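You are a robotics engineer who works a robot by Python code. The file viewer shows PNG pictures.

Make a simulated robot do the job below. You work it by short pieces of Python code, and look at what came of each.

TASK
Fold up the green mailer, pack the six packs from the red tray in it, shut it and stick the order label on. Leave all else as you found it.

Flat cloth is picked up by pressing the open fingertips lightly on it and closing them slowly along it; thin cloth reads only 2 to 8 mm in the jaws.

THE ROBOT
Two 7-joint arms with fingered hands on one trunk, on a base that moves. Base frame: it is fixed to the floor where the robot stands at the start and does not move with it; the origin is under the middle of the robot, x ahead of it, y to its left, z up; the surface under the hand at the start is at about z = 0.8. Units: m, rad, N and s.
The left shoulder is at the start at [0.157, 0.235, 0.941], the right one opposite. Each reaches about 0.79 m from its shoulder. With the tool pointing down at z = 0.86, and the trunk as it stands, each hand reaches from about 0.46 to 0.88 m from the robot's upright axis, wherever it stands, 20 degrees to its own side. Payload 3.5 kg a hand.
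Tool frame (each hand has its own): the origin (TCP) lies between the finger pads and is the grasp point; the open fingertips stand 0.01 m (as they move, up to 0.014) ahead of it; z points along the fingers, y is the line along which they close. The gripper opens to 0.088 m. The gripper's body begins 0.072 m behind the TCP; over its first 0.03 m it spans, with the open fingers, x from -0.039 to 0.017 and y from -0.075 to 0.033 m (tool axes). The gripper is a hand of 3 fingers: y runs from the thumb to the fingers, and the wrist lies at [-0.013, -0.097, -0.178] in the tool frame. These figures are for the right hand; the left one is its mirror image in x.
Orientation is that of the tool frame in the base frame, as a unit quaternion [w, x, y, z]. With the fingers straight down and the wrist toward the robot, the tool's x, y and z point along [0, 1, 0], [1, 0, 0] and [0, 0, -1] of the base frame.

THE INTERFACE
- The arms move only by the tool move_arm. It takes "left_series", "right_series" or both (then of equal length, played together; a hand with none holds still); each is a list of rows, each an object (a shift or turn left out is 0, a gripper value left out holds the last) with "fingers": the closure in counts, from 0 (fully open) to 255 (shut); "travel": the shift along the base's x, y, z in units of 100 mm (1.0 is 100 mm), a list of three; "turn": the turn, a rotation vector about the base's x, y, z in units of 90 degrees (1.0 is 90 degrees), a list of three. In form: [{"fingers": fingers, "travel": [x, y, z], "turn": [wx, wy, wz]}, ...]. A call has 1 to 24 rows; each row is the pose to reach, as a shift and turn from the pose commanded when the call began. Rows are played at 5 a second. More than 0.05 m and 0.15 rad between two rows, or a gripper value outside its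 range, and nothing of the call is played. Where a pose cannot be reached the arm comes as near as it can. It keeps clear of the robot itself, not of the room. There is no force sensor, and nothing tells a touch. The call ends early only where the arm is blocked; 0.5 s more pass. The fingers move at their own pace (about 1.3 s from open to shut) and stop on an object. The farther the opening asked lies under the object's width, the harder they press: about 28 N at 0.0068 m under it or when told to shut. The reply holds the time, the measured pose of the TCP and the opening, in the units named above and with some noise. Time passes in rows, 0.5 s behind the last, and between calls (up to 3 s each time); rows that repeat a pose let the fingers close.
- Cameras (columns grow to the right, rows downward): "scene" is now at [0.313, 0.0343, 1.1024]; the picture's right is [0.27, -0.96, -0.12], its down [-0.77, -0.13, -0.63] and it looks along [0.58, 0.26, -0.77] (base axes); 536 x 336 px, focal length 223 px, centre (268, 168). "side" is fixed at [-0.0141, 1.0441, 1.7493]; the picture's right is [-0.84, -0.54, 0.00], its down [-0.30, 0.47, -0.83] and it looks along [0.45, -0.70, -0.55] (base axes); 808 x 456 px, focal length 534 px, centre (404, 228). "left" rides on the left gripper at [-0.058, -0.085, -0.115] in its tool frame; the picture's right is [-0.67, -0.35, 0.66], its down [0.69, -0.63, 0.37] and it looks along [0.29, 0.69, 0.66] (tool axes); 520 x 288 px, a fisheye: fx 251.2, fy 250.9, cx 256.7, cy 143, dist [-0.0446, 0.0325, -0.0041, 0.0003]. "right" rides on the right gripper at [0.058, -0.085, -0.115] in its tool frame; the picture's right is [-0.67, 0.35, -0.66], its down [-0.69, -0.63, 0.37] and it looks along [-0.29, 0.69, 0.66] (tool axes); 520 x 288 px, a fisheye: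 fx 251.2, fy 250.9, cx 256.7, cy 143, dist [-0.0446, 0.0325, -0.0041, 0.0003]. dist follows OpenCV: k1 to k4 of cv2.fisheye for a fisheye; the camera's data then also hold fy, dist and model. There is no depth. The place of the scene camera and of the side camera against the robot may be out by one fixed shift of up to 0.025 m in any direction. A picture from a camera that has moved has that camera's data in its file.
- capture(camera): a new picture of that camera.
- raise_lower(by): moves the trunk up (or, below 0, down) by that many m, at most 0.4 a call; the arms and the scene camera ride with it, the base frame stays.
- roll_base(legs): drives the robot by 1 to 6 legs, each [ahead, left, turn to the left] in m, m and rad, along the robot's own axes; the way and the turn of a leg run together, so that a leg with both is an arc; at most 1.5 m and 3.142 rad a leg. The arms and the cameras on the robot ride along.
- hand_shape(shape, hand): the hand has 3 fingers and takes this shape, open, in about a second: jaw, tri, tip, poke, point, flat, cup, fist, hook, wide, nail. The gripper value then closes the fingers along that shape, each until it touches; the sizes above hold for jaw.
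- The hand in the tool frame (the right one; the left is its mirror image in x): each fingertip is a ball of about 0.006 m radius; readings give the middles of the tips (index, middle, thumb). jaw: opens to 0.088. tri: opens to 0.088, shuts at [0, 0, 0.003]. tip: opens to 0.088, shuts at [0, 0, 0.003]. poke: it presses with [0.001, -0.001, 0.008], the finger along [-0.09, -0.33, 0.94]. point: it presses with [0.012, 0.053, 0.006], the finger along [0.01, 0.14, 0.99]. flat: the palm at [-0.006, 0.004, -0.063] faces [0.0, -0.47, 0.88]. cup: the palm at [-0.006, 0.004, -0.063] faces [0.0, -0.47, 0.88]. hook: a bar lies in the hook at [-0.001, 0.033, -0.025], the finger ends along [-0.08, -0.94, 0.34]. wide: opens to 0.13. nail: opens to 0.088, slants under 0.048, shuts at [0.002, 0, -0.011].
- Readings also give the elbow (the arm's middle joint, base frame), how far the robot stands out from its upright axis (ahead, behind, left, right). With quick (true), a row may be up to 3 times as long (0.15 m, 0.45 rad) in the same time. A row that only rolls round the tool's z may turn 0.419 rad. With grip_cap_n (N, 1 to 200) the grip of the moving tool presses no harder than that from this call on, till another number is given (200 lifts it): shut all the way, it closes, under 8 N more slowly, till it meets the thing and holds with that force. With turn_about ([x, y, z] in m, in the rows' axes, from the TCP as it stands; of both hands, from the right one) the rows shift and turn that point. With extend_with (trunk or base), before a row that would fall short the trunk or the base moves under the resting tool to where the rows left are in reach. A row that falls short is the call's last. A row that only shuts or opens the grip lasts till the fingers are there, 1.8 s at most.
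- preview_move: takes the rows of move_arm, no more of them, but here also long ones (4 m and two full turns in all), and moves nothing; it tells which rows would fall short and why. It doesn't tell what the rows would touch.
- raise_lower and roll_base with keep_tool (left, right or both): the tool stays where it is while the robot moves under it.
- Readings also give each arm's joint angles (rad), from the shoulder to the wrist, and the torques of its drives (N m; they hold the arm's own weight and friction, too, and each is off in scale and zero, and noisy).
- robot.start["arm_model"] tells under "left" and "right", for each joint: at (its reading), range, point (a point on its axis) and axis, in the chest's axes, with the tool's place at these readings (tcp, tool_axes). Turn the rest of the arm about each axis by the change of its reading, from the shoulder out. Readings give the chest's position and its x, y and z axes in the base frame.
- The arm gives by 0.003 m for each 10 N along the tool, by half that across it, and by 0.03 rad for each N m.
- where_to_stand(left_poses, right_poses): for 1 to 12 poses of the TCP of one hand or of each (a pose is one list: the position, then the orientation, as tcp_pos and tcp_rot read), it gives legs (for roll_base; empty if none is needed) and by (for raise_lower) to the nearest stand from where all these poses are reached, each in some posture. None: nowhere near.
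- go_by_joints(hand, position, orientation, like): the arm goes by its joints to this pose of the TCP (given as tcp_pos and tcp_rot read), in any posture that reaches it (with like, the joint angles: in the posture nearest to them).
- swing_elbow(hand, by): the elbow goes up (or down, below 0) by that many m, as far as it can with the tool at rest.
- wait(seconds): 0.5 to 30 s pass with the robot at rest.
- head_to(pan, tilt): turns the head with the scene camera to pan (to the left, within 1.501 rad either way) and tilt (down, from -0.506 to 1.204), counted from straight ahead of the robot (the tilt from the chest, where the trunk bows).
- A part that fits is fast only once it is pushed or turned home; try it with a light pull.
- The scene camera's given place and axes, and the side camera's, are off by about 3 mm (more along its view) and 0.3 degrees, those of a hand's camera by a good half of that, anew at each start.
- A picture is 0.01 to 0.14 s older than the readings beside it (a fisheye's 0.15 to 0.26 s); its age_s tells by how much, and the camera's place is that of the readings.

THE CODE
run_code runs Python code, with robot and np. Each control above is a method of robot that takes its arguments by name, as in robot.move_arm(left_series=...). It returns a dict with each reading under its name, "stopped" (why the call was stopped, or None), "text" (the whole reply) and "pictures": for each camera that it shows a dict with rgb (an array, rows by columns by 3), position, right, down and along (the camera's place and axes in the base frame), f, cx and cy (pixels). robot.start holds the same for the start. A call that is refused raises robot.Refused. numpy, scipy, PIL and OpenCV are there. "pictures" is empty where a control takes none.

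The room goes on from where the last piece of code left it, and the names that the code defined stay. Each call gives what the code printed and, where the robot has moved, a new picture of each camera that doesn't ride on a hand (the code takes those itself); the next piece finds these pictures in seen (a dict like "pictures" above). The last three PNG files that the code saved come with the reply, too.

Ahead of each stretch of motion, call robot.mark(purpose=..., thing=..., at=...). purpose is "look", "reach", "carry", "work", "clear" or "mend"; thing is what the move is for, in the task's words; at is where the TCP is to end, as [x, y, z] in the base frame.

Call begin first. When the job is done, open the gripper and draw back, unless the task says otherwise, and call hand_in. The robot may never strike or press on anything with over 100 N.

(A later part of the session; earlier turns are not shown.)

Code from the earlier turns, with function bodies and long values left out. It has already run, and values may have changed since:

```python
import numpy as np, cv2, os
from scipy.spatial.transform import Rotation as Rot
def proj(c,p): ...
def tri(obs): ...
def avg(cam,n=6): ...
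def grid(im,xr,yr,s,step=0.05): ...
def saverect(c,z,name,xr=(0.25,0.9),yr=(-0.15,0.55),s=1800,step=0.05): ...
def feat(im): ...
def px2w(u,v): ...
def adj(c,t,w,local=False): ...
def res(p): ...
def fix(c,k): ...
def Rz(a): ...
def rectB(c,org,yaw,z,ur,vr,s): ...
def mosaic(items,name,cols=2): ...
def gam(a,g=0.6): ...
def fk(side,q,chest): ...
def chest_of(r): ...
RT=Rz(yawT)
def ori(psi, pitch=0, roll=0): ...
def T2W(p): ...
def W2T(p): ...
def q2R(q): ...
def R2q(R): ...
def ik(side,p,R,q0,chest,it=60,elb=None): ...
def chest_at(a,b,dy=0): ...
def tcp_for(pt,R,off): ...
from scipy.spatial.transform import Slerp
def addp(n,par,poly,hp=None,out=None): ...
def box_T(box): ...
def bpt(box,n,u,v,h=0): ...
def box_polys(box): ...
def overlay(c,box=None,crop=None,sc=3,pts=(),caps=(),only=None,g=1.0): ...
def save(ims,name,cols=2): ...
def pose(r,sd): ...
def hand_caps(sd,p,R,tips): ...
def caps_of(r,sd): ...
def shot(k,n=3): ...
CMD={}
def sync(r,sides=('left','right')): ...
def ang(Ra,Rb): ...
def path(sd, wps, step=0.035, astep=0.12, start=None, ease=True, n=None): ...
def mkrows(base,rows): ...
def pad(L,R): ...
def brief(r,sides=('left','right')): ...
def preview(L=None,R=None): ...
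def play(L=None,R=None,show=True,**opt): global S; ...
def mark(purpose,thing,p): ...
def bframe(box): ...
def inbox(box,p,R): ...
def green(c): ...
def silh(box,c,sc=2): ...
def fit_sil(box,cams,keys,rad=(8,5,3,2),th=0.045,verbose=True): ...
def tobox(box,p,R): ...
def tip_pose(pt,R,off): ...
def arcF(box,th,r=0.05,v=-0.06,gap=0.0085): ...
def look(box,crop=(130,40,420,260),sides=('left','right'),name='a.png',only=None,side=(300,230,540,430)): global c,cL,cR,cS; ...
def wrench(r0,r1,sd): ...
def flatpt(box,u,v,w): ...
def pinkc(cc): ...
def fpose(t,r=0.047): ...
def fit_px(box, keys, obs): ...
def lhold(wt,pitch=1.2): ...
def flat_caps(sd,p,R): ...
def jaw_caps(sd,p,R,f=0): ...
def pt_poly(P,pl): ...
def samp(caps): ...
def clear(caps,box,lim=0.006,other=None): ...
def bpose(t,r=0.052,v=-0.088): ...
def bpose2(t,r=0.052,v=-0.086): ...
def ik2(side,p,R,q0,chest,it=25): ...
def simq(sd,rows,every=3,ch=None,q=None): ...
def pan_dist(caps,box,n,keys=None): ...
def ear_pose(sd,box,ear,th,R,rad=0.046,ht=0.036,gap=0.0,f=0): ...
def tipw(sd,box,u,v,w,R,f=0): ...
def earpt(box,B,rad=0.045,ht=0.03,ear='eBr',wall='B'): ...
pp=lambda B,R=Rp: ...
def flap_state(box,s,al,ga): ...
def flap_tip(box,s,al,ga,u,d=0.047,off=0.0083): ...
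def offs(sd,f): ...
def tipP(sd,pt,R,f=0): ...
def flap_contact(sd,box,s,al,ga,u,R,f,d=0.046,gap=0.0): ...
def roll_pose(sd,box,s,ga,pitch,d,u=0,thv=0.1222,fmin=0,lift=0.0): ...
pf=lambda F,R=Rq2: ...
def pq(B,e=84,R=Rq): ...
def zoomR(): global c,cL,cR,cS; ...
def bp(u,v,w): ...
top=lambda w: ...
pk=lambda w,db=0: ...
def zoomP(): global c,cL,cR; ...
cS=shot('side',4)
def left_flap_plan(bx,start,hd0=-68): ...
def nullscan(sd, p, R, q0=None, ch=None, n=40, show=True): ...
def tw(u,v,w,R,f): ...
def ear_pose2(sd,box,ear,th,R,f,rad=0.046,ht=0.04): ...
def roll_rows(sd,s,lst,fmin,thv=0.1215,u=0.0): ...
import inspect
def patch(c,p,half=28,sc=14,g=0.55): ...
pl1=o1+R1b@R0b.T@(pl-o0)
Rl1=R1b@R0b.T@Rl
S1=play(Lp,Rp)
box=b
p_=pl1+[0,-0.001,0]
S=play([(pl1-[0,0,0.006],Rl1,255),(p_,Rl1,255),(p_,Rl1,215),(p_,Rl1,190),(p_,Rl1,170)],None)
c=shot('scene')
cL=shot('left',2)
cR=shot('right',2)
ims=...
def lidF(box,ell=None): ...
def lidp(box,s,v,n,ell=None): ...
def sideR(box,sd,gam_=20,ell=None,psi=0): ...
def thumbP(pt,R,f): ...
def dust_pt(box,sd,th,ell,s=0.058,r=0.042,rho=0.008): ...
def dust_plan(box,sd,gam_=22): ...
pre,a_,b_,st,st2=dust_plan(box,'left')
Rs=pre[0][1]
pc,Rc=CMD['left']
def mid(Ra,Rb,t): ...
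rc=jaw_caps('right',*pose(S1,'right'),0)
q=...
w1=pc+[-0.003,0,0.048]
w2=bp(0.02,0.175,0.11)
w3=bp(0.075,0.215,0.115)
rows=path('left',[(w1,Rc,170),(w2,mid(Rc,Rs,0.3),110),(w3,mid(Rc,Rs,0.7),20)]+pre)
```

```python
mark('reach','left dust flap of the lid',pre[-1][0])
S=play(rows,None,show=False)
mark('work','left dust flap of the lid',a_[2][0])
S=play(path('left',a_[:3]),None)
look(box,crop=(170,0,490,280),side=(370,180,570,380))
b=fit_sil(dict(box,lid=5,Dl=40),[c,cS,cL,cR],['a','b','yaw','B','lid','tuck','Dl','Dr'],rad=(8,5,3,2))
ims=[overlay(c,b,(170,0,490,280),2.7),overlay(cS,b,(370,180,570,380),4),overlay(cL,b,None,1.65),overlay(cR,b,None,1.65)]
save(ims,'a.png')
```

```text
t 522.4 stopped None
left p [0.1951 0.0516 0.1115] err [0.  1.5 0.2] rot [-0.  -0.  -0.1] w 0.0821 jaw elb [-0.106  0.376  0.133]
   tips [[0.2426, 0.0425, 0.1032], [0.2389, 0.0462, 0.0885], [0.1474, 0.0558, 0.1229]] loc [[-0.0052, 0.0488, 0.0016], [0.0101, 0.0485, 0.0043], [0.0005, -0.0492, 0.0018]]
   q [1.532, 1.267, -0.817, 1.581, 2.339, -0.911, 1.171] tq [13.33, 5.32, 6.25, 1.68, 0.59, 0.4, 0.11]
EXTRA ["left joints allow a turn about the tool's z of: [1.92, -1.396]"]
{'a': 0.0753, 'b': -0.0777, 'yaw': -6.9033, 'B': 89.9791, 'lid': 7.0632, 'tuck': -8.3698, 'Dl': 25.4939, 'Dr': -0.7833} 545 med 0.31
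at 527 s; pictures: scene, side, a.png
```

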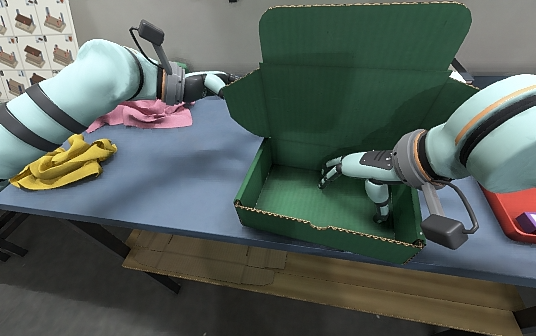

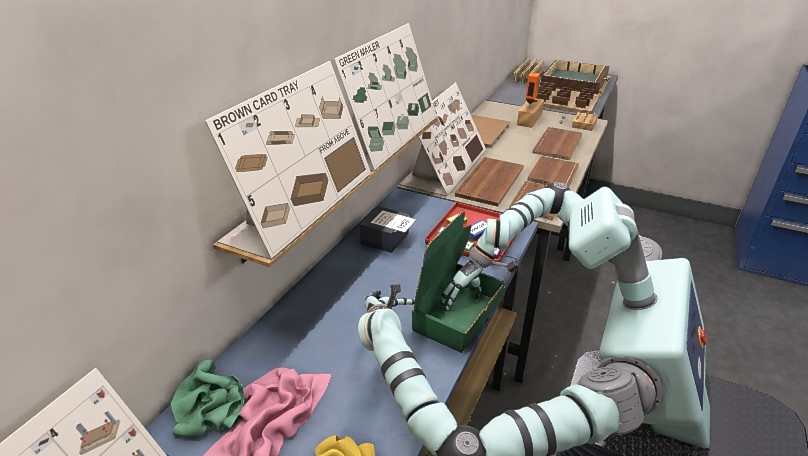

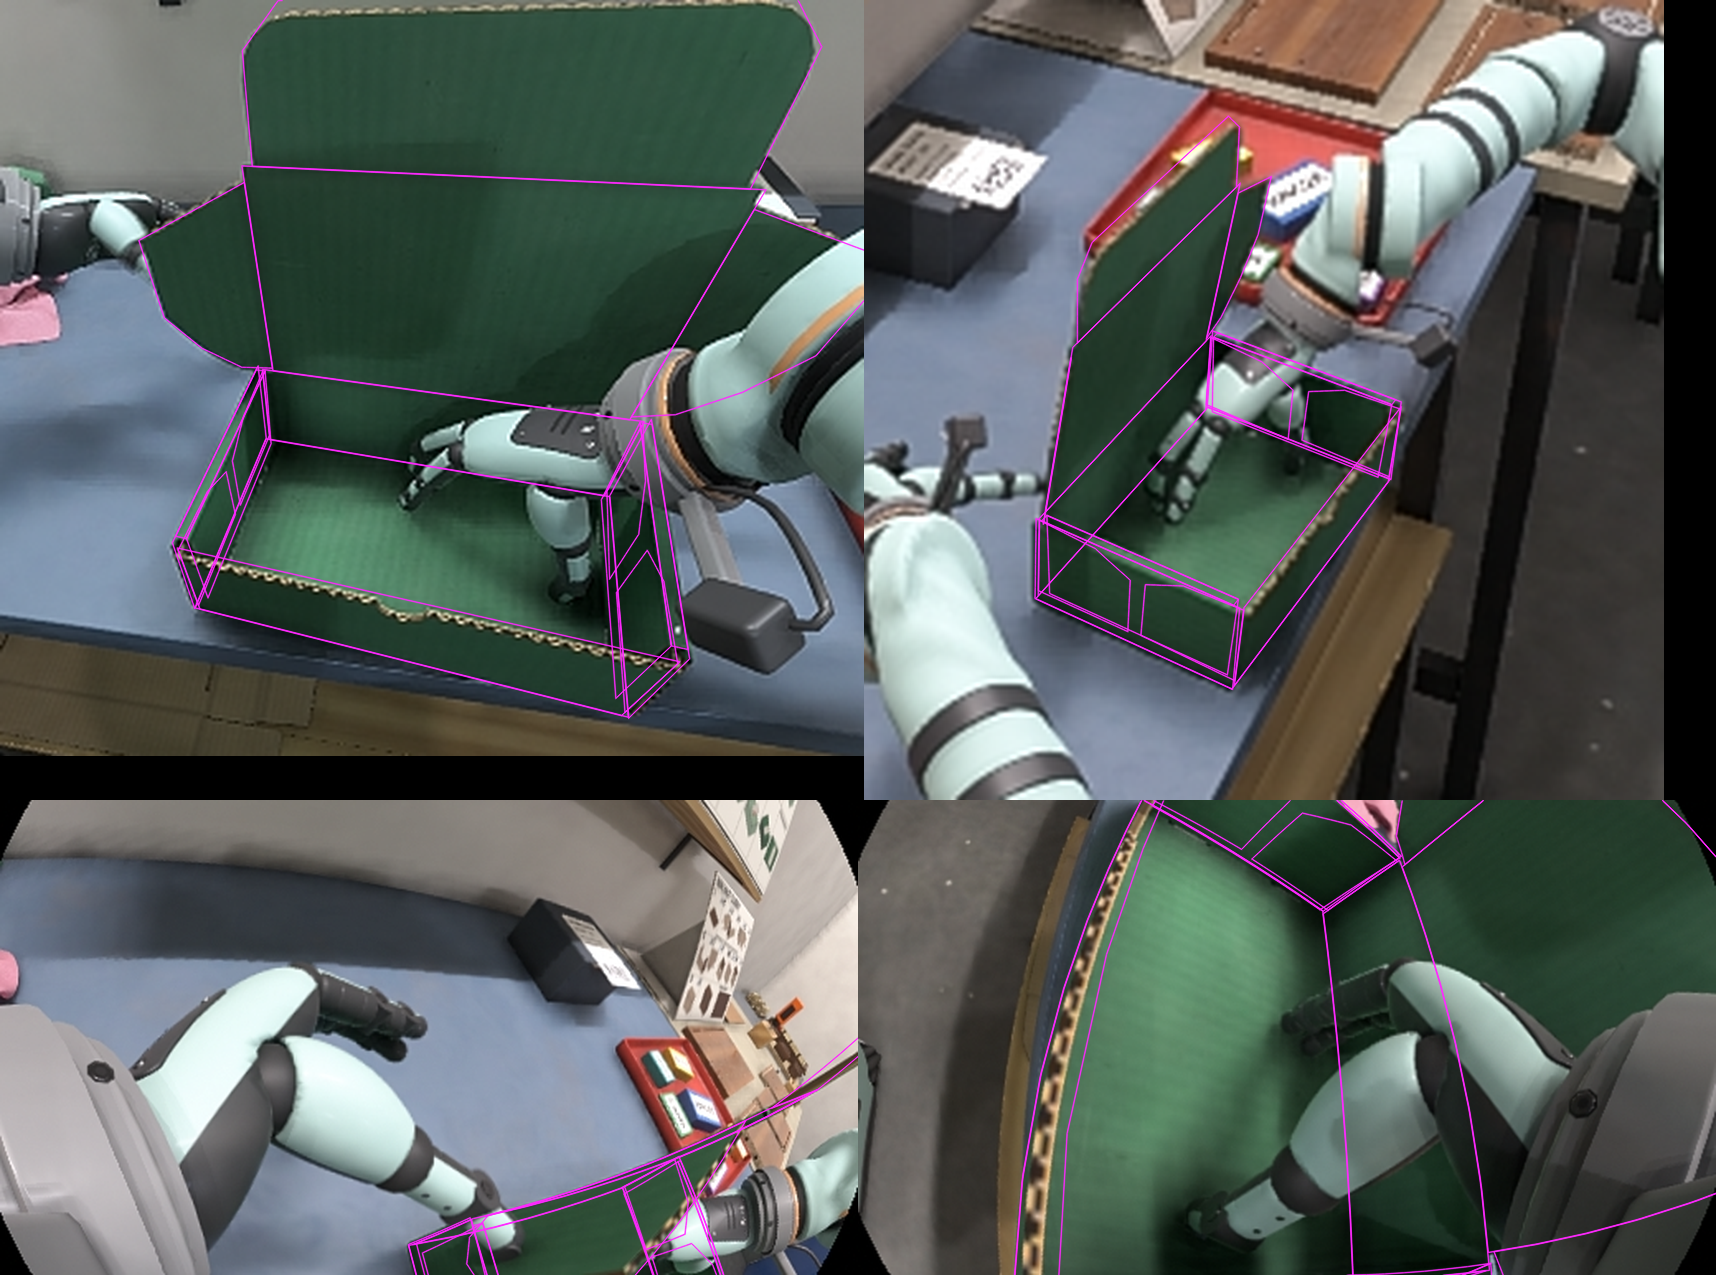

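```python
box=b
def inlid(box,p):
    o,es,ev,en=lidF(box);d=p-o;return np.array([d@es,d@ev,d@en])
pc,Rc=pose(S,'left');tp=pc+Rc@np.array([0,-0.0492,0.0018]);x=inlid(box,tp);print(x,np.hypot(x[1]-0.103,x[2]))
R=CMD['left'][1]
st=[(42,13,0),(65,12,0),(90,5,0)]
a2=[(thumbP(dust_pt(box,'left',th,l,s=0.062,r=0.041),R,f),R,f,0.011) for th,l,f in st]
for w in a2: print(np.round(w[0],3))
mark('work','left dust flap of the lid',a2[-1][0])
S=play(path('left',a2),None)
look(box,crop=(170,0,490,280),side=(370,180,570,380))
b=fit_sil(dict(box,lid=5,Dl=90),[c,cS,cL,cR],['a','b','yaw','B','lid','tuck','Dl','Dr'],rad=(8,5,3,2))
ims=[overlay(c,b,(170,0,490,280),2.7),overlay(cS,b,(370,180,570,380),4),overlay(cL,b,None,1.65),overlay(cR,b,None,1.65)]
save(ims,'a.png')
```

```text
[0.0583 0.1411 0.0067] 0.03864726882486887
[0.175 0.051 0.11 ]
[0.162 0.041 0.108]
[0.16  0.025 0.112]
t 528.6 stopped None
left p [0.1594 0.0265 0.1112] err [-0.6  1.5 -1. ] rot [ 0.1 -0.1 -0.4] w 0.0857 jaw elb [-0.118  0.39   0.144]
   tips [[0.2069, 0.0171, 0.1029], [0.2032, 0.0208, 0.0883], [0.1089, 0.0335, 0.1243]] loc [[-0.0052, 0.0488, 0.0016], [0.0101, 0.0485, 0.0043], [0.0005, -0.0526, -0.0006]]
   q [1.531, 1.326, -0.845, 1.772, 2.218, -0.798, 1.307] tq [12.68, 4.43, 6.12, 0.67, 0.44, 0.46, 0.03]
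EXTRA ["left joints allow a turn about the tool's z of: [1.92, -1.396]"]
{'a': 0.0749, 'b': -0.0777, 'yaw': -7.0814, 'B': 91.4448, 'lid': 4.7768, 'tuck': -1.3765, 'Dl': 80.5485, 'Dr': -1.3779} 495 med 0.39
at 533 s; pictures: scene, side, a.png
```

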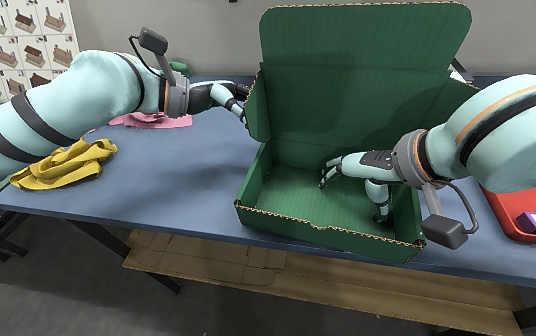

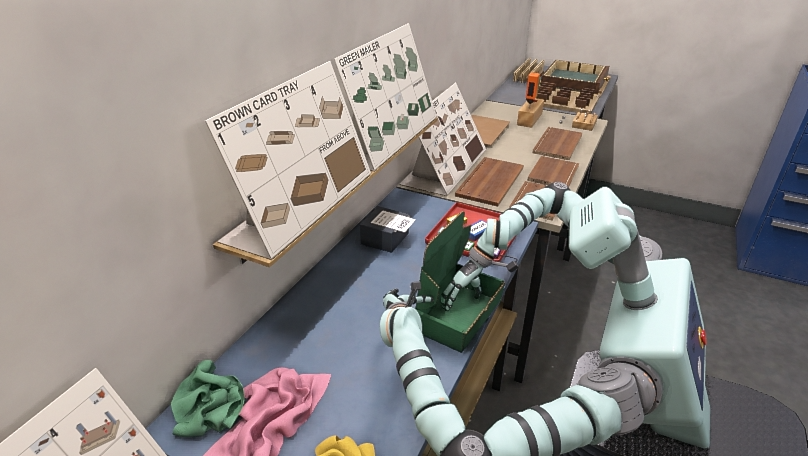

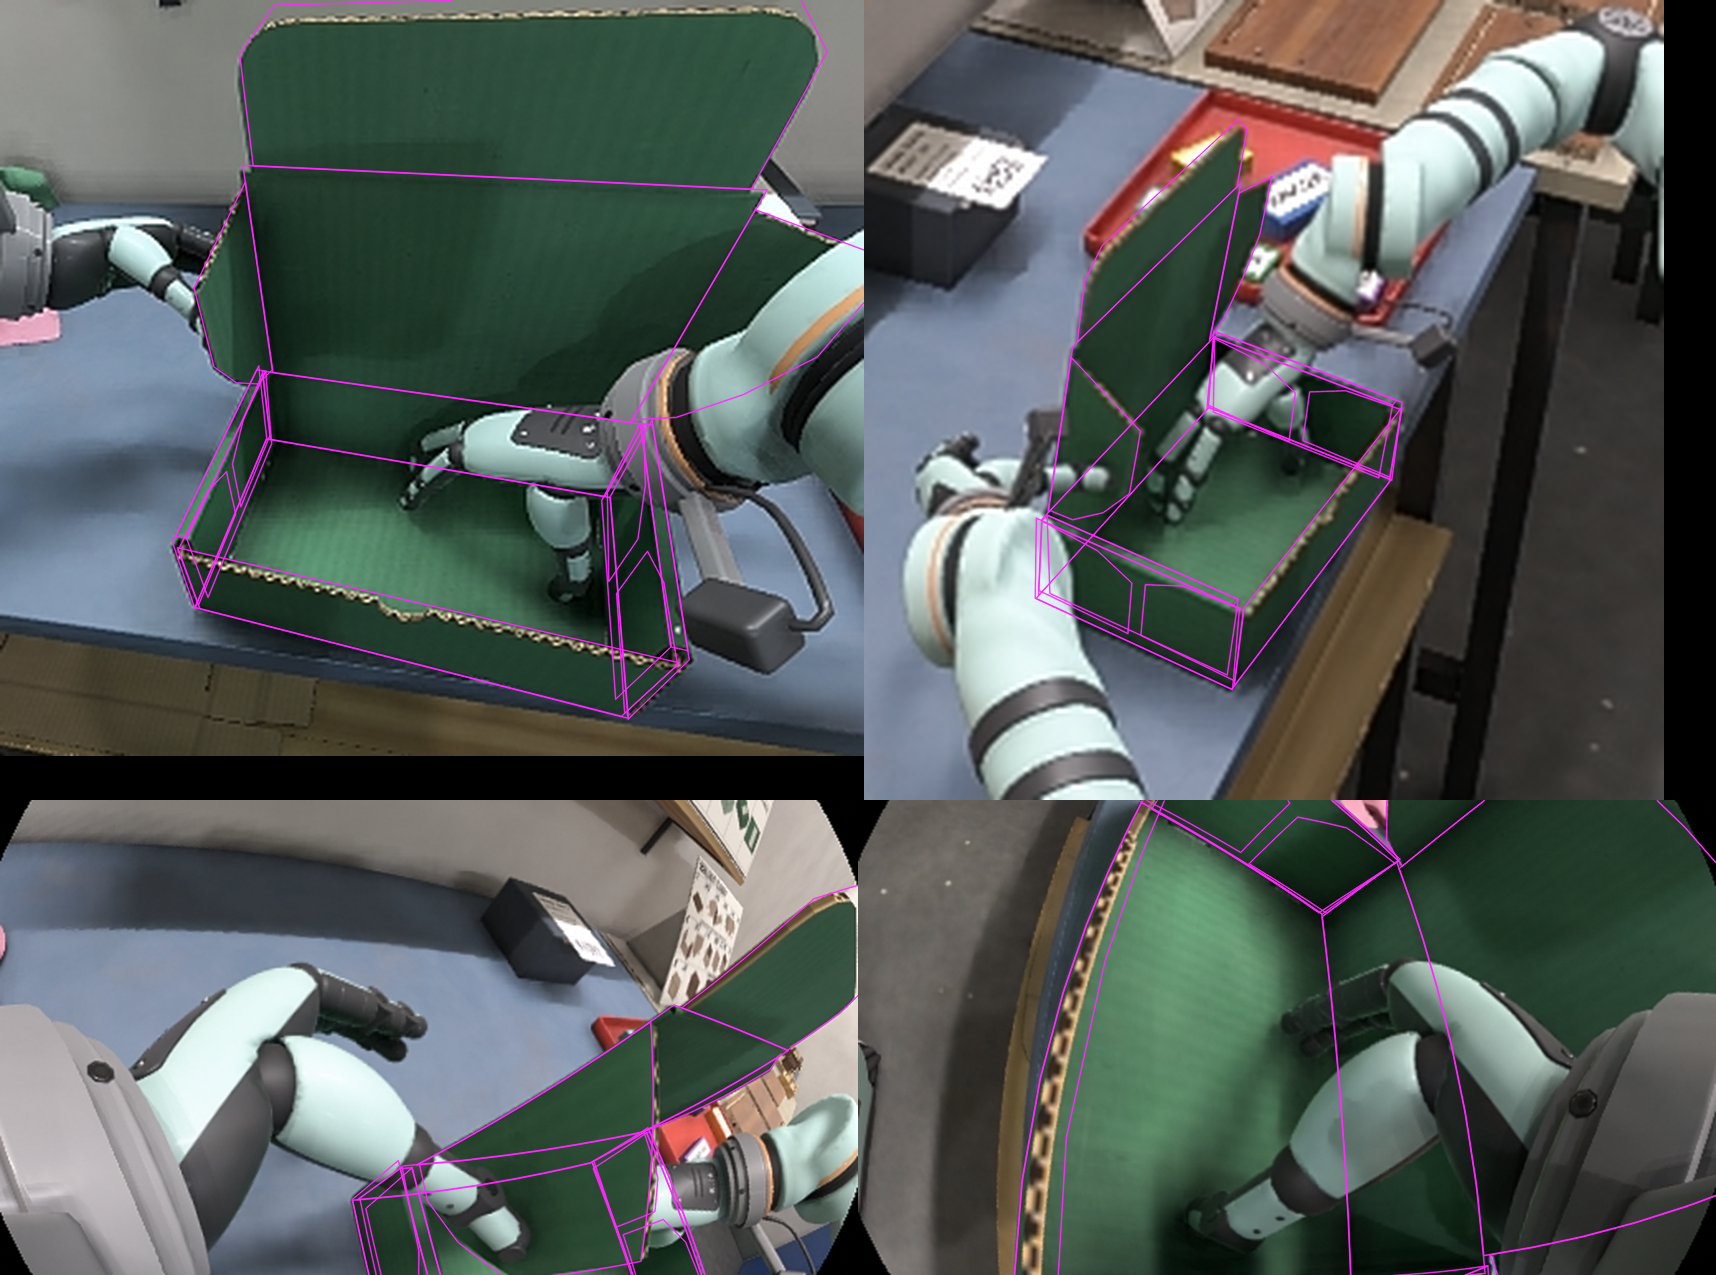

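```python
box=b
st=[(108,89,0,70),(135,86,-8,160),(162,83.5,-14,207)]
a3=[(thumbP(dust_pt(dict(box,B=B_),'left',th,l,s=0.064,r=0.039),R,f),R,f,0.010) for th,B_,l,f in st]
for w,(th,B_,l,f) in zip(a3,st): print(np.round(w[0],3),clear(jaw_caps('left',*w[:3]),dict(box,B=B_,lid=l,Dl=th),0.006,rc))
rows=path('left',a3);print([int(r_[2]) for r_ in rows])
mark('work','left dust flap of the lid',a3[-1][0])
S=play(rows,None)
look(box,crop=(170,0,490,280),side=(370,180,570,380))
b=fit_sil(dict(box,B=84,lid=-14,Dl=160),[c,cS,cL,cR],['a','b','yaw','B','lid','tuck','Dr'],rad=(8,5,3,2))
ims=[overlay(c,b,(170,0,490,280),2.7),overlay(cS,b,(370,180,570,380),4),overlay(cL,b,None,1.65),overlay(cR,b,None,1.65)]
save(ims,'a.png')
```

```text
[0.156 0.013 0.122] th2-Dl:-0
[ 0.162 -0.005  0.131] i2-lid:4 m2-lid:4 th2-Dl:-0
[ 0.179 -0.019  0.13 ] i2-lid:1 m2-lid:2 th2-Dl:-1
[14, 47, 86, 124, 161, 181, 199, 207]
t 535.3 stopped None
left p [ 0.1777 -0.0189  0.1301] err [-0.9  0.2  0.2] rot [-0.  -0.3 -0.2] w 0.0276 jaw elb [-0.086  0.353  0.148]
   tips [[0.1957, -0.0264, 0.1281], [0.1897, -0.0194, 0.1172], [0.153, -0.0186, 0.1348]] loc [[-0.0046, 0.0187, 0.0039], [0.0091, 0.0148, 0.0027], [0.0005, -0.025, 0.0031]]
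   q [1.667, 1.196, -0.913, 1.689, 2.112, -0.817, 1.436] tq [13.03, 4.76, 5.88, 0.13, 0.0, 0.7, 0.11]
EXTRA ["left joints allow a turn about the tool's z of: [2.094, -1.396]"]
{'a': 0.0765, 'b': -0.077, 'yaw': -7.2097, 'B': 83.8856, 'lid': -7.5496, 'tuck': -7.2525, 'Dr': 0.0021} 508 med 0.38
at 539 s; pictures: scene, side, a.png
```

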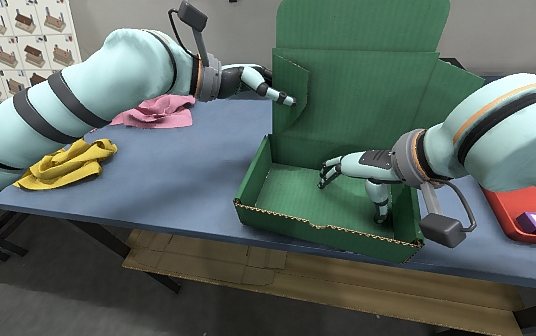

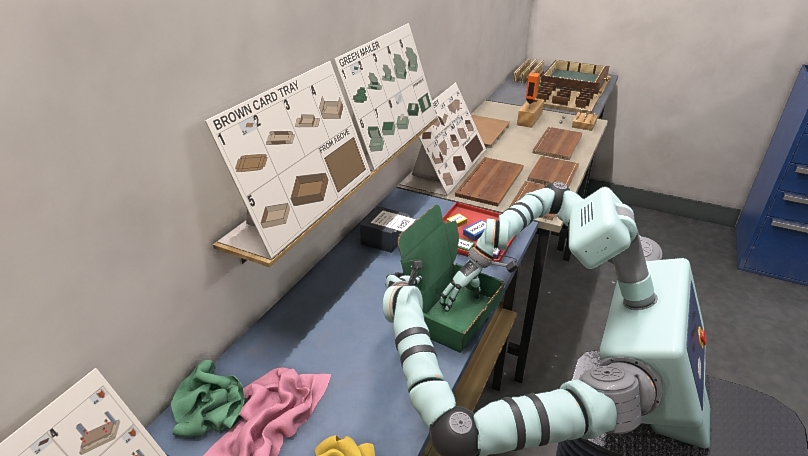

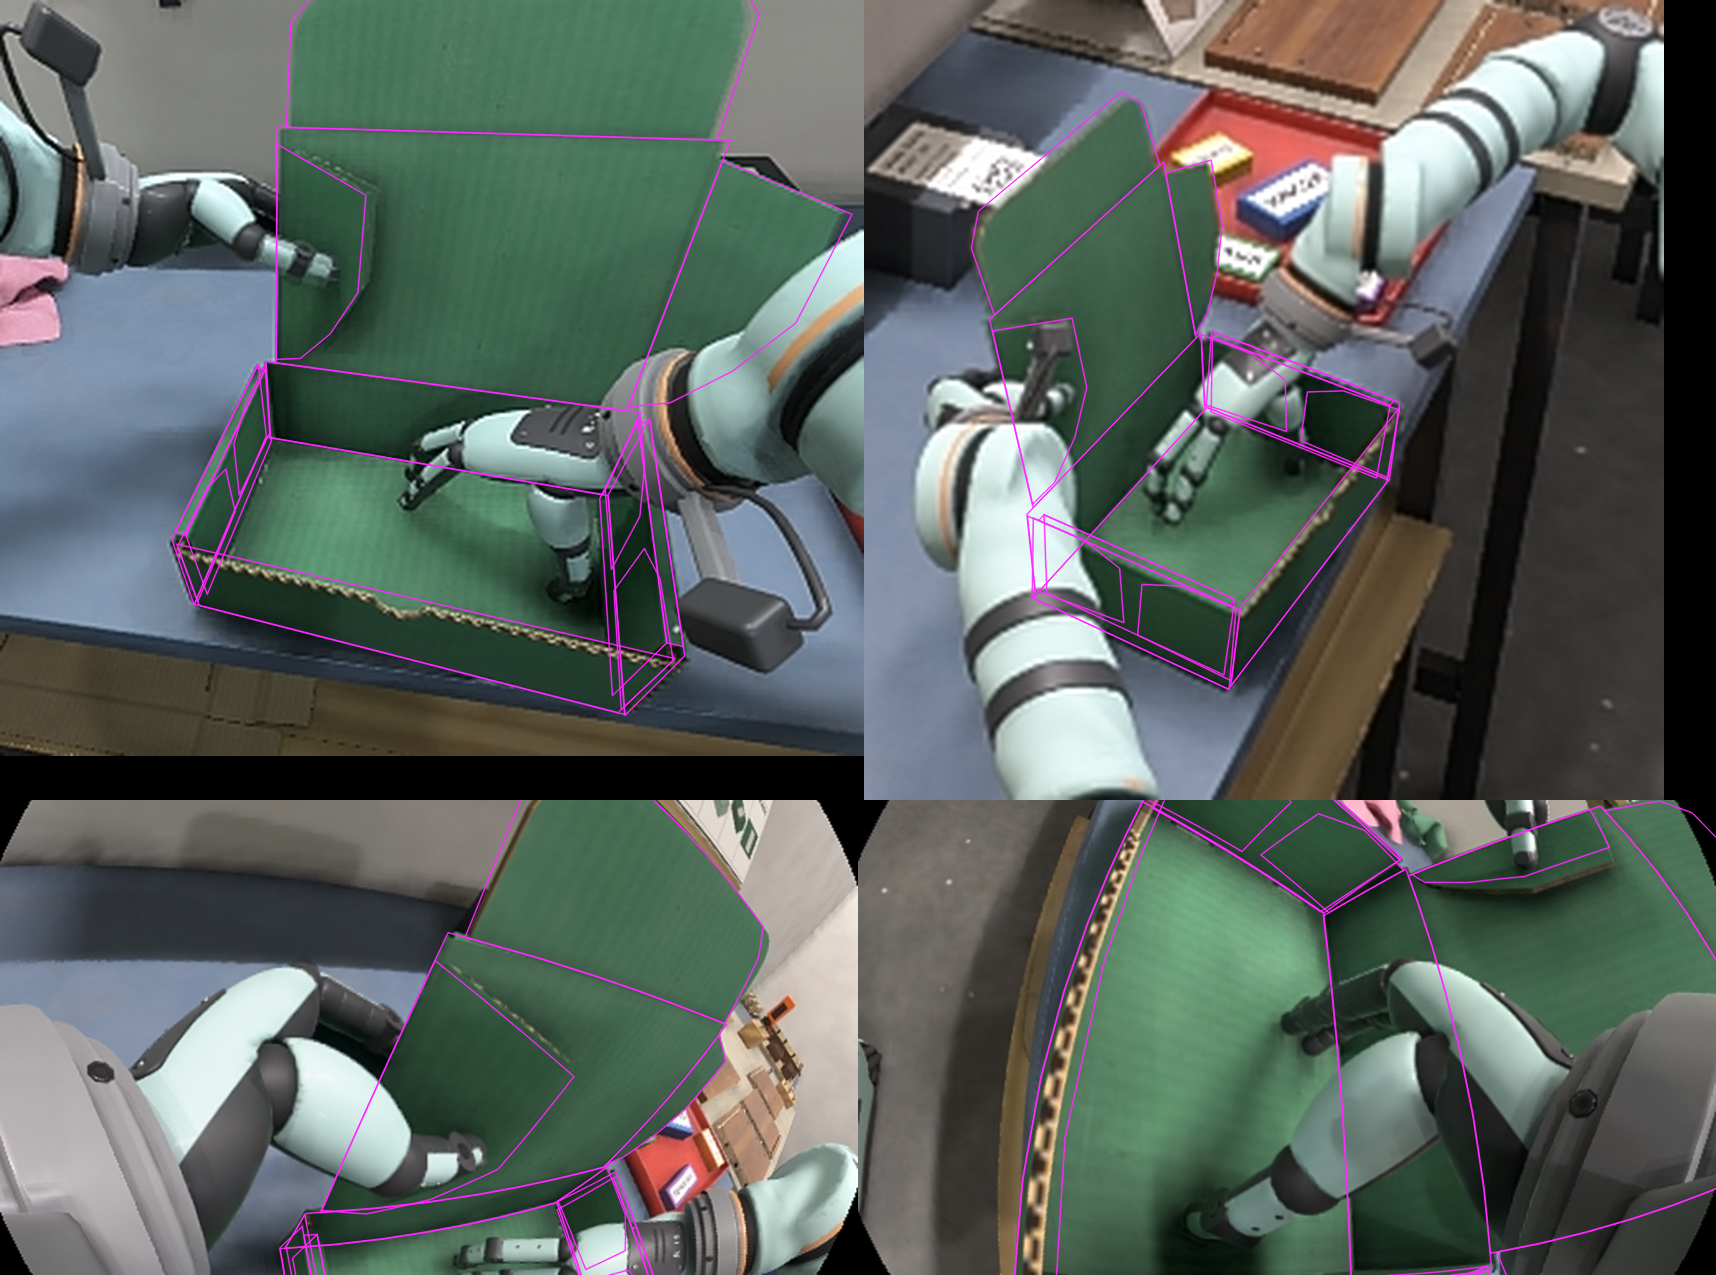

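```python
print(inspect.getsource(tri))
box=b
P=tri([(c,(310,70.4)),(cL,(346,158)),(cR,(457.6,36.4))])
print(P)
```

```text
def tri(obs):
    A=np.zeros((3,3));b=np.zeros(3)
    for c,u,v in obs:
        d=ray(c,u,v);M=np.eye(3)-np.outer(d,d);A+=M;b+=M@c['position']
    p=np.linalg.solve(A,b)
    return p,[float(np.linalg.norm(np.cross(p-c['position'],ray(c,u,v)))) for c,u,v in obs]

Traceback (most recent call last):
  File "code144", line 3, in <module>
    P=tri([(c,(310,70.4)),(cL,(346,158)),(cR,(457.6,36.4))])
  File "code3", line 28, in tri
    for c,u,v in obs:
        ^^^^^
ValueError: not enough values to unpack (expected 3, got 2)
at 539 s; pictures: none, as the robot has not moved
```

```python
P,e=tri([(c,310,70.4),(cL,346,158),(cR,457.6,36.4)]);x=inlid(box,W2T(P));print(x,e,np.hypot(x[1]-0.103,x[2]),np.degrees(np.arctan2(x[2],x[1]-0.103)))
pc,Rc=pose(S,'left')
for l in ([-0.0046,0.0187,0.0039],[0.0091,0.0148,0.0027],[0.0005,-0.025,0.0031]): print(inlid(box,pc+Rc@np.array(l)))
ims=[overlay(c,None,(250,30,340,150),7,g=0.7),overlay(cR,None,(310,0,480,90),6,g=0.6),overlay(cL,None,(180,60,400,270),4,g=0.6)]
save(ims,'a.png')
```

```text
[0.1094 0.0466 0.0126] [0.0011930863814396744, 0.0002676860669287133, 0.001079694759258135] 0.05780740767403206 167.45934233708024
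[ 0.0688  0.0651 -0.0198]
[ 0.0566  0.0713 -0.0157]
[0.065  0.0675 0.0239]
at 539 s; pictures: a.png
```

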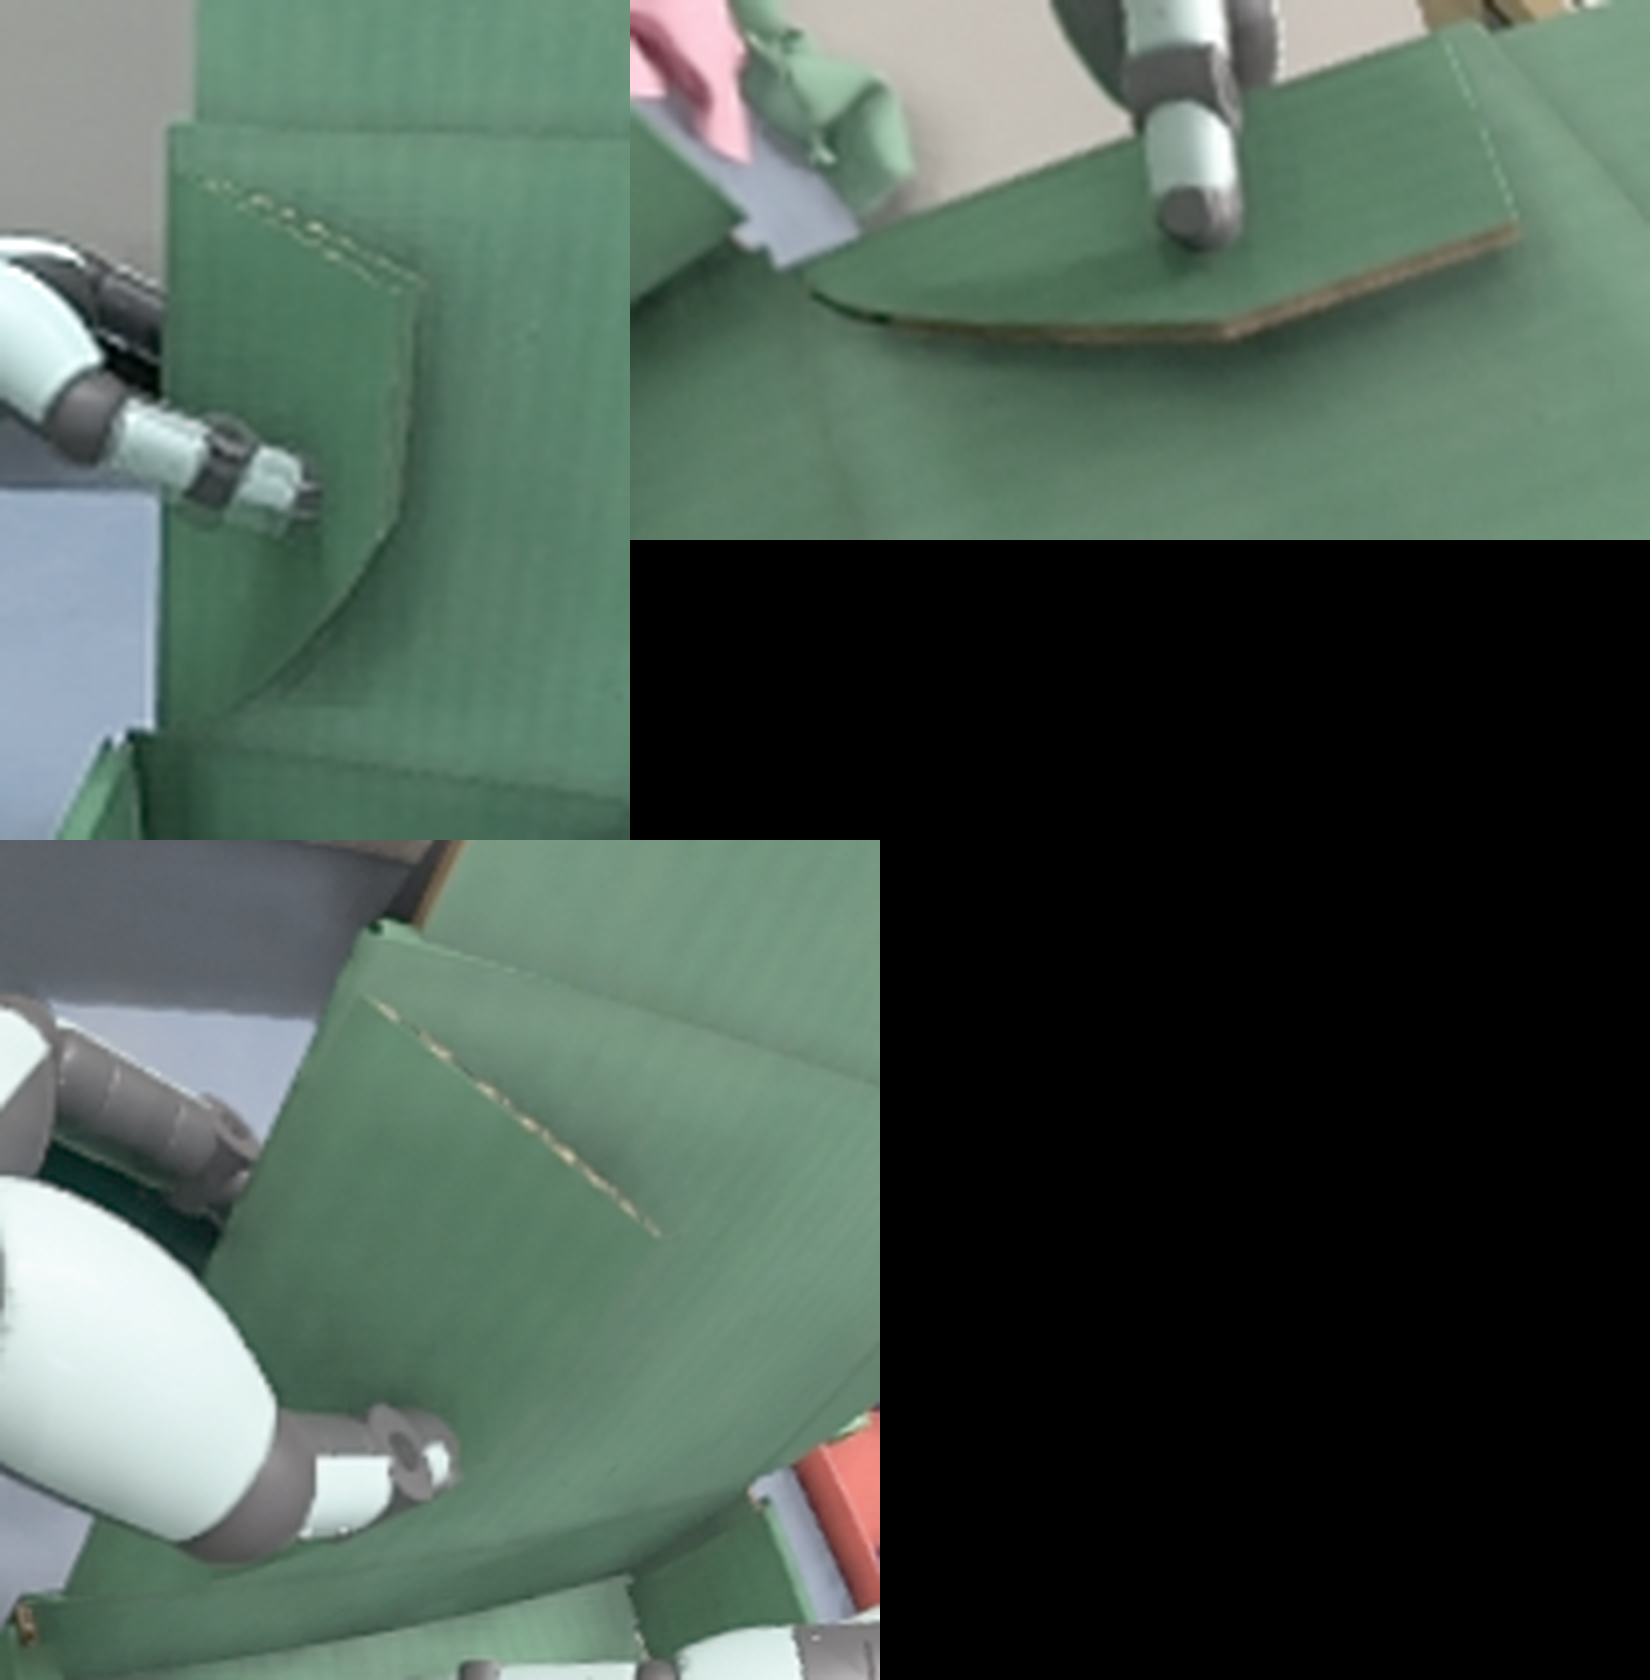

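```python
pc,Rc=CMD['left'];o,es,ev,en=lidF(box)
p1=pc+0.016*en+0.002*ev;p2=pc+0.026*en+0.022*ev
rows=path('left',[(p1,Rc,80,0.01),(p2,Rc,0,0.015)])
print([int(r_[2]) for r_ in rows])
mark('clear','left dust flap of the lid',p2)
S=play(rows,None)
look(box,crop=(170,0,490,280),side=(370,180,570,380))
b=fit_sil(dict(box,Dl=100),[c,cS,cL,cR],['a','b','yaw','B','lid','tuck','Dr'],rad=(8,5,3,2))
ims=[overlay(c,b,(170,0,490,280),2.7),overlay(cS,b,(370,180,570,380),4),overlay(cL,b,None,1.65),overlay(cR,b,None,1.65)]
save(ims,'a.png')
```

```text
[192, 159, 122, 84, 47, 14, 0]
t 541.8 stopped None
left p [0.1566 0.0073 0.1354] err [ 0.3  1.3 -0.6] rot [-0.  -0.2 -0.1] w 0.0787 jaw elb [-0.108  0.38   0.156]
   tips [[0.1997, -0.0032, 0.1277], [0.1986, 0.0035, 0.1136], [0.1108, 0.0109, 0.1472]] loc [[-0.0054, 0.0446, 0.0035], [0.0101, 0.0463, 0.0028], [-0.0005, -0.0474, 0.0017]]
   q [1.618, 1.304, -0.869, 1.784, 2.162, -0.815, 1.429] tq [11.78, 5.12, 5.99, -0.51, 0.13, 0.39, -0.03]
EXTRA ["left joints allow a turn about the tool's z of: [2.094, -1.396]"]
{'a': 0.0765, 'b': -0.0766, 'yaw': -7.1267, 'B': 85.1348, 'lid': -2.7407, 'tuck': -12.0805, 'Dr': -1.388} 484 med 0.34
at 546 s; pictures: scene, side, a.png
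```

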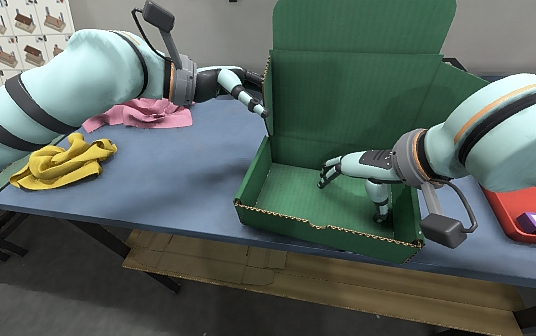

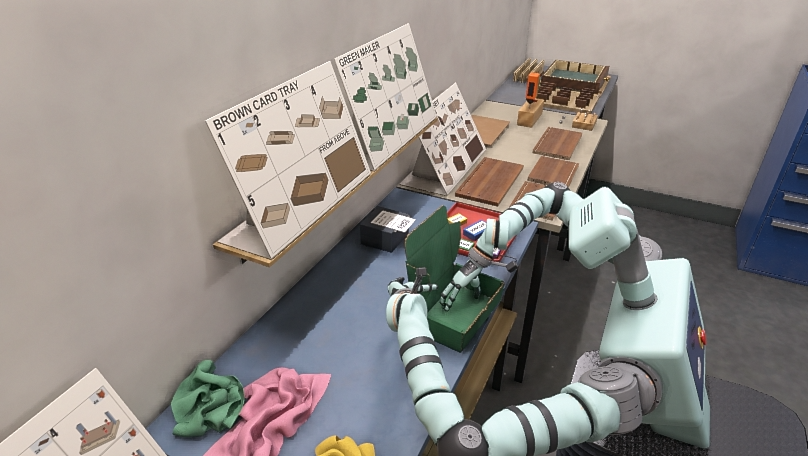

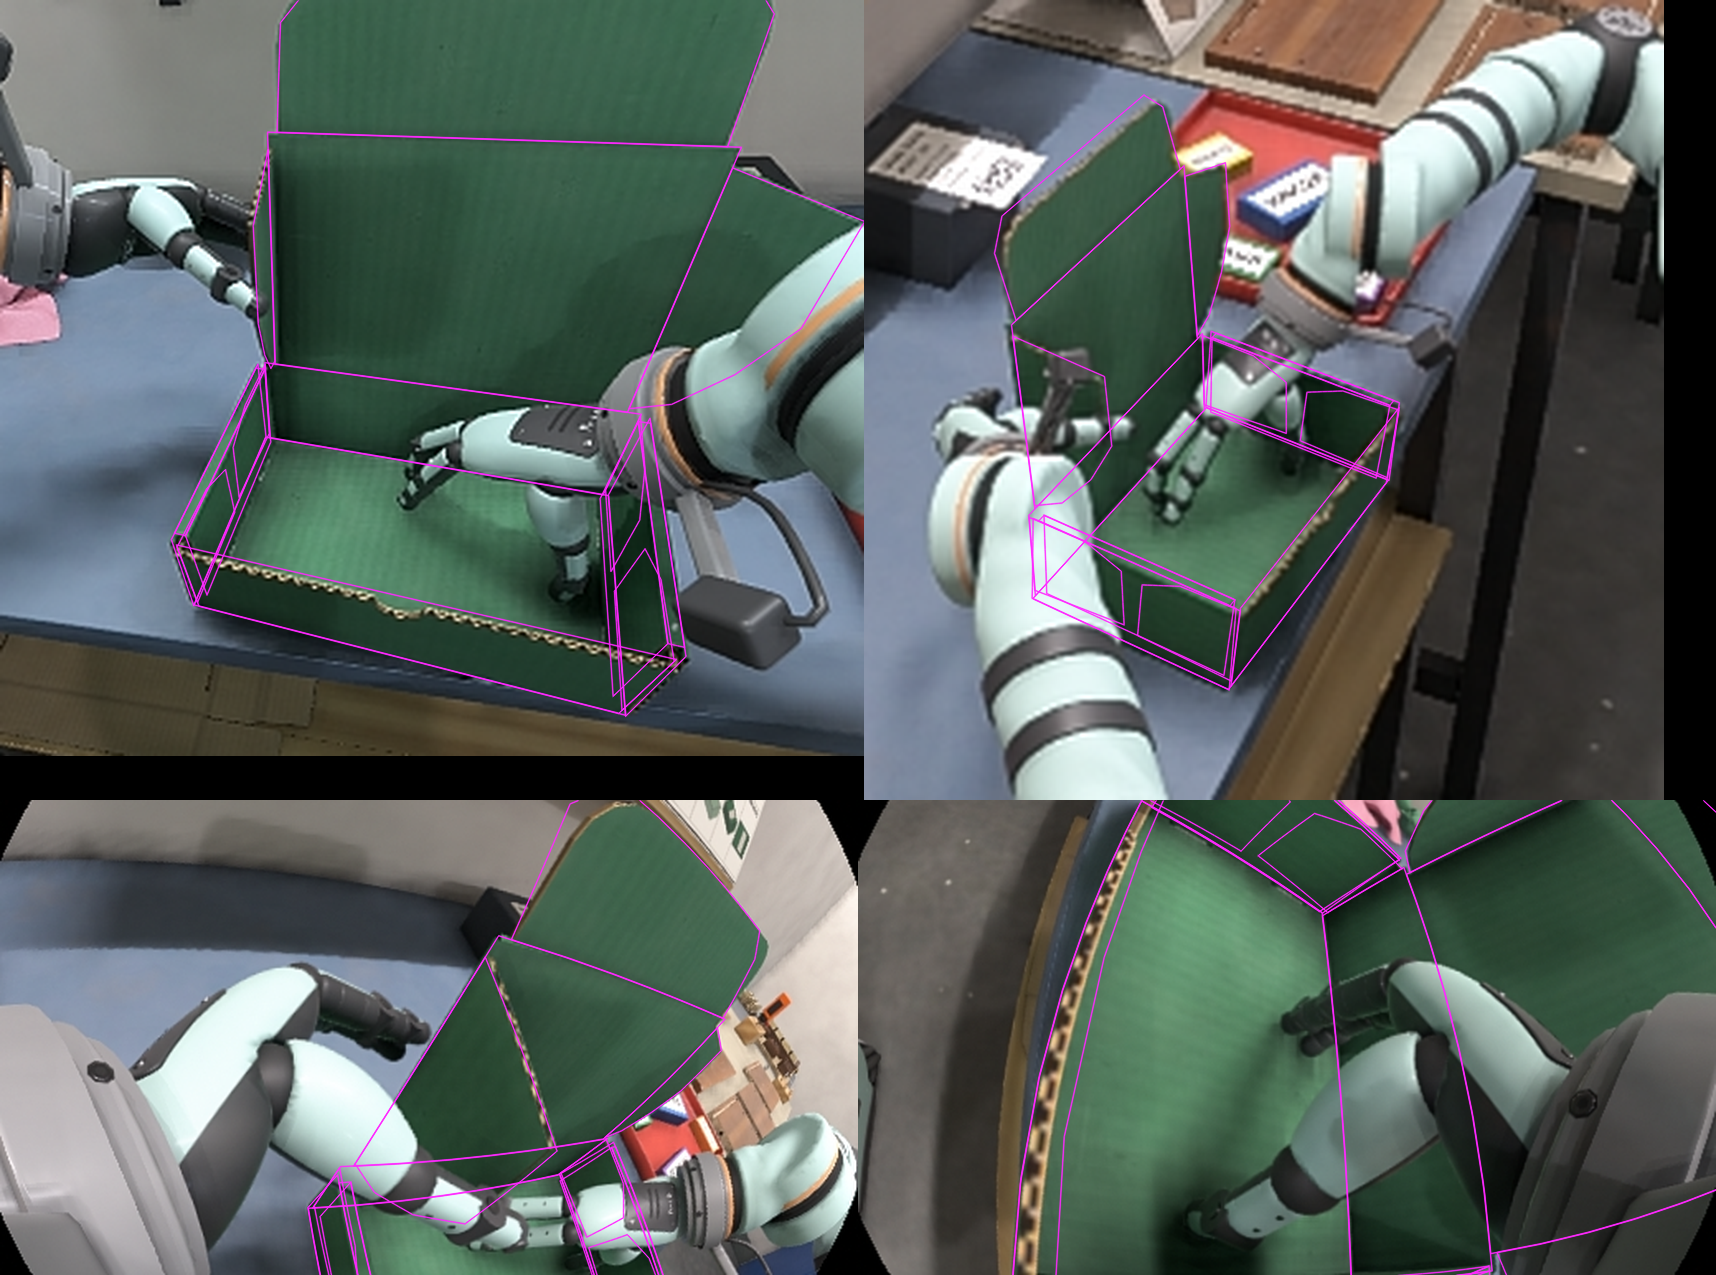

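```python
box=b
pc,Rc=CMD['left'];o,es,ev,en=lidF(box)
p2=pc+0.004*en+0.034*ev
mark('clear','left dust flap of the lid',p2)
S=play(path('left',[(p2,Rc,0,0.015)]),None)
look(box,crop=(170,0,490,280),side=(370,180,570,380))
b=fit_sil(dict(box,Dl=90),[c,cS,cL,cR],['a','b','yaw','B','lid','tuck','Dr','Dl'],rad=(8,5,3,2))
ims=[overlay(c,b,(170,0,490,280),2.7),overlay(cS,b,(370,180,570,380),4),overlay(cL,b,None,1.65),overlay(cR,b,None,1.65)]
save(ims,'a.png')
```

```text
t 547.5 stopped None
left p [0.1567 0.041  0.1367] err [0.2 0.8 0.1] rot [-0.1 -0.1 -0.1] w 0.0816 jaw elb [-0.126  0.391  0.152]
   tips [[0.2018, 0.0312, 0.1287], [0.2023, 0.0373, 0.1141], [0.1077, 0.0459, 0.1492]] loc [[-0.0052, 0.0464, 0.0026], [0.0102, 0.0499, 0.0022], [0.0, -0.0508, 0.001]]
   q [1.546, 1.365, -0.801, 1.763, 2.283, -0.864, 1.319] tq [11.28, 5.62, 5.95, -0.28, 0.13, 0.4, 0.0]
EXTRA ["left joints allow a turn about the tool's z of: [1.92, -1.396]"]
{'a': 0.0763, 'b': -0.0769, 'yaw': -6.9985, 'B': 85.4098, 'lid': -3.8607, 'tuck': 3.1585, 'Dr': -0.6321, 'Dl': 98.8251} 501 med 0.29
at 552 s; pictures: scene, side, a.png
```

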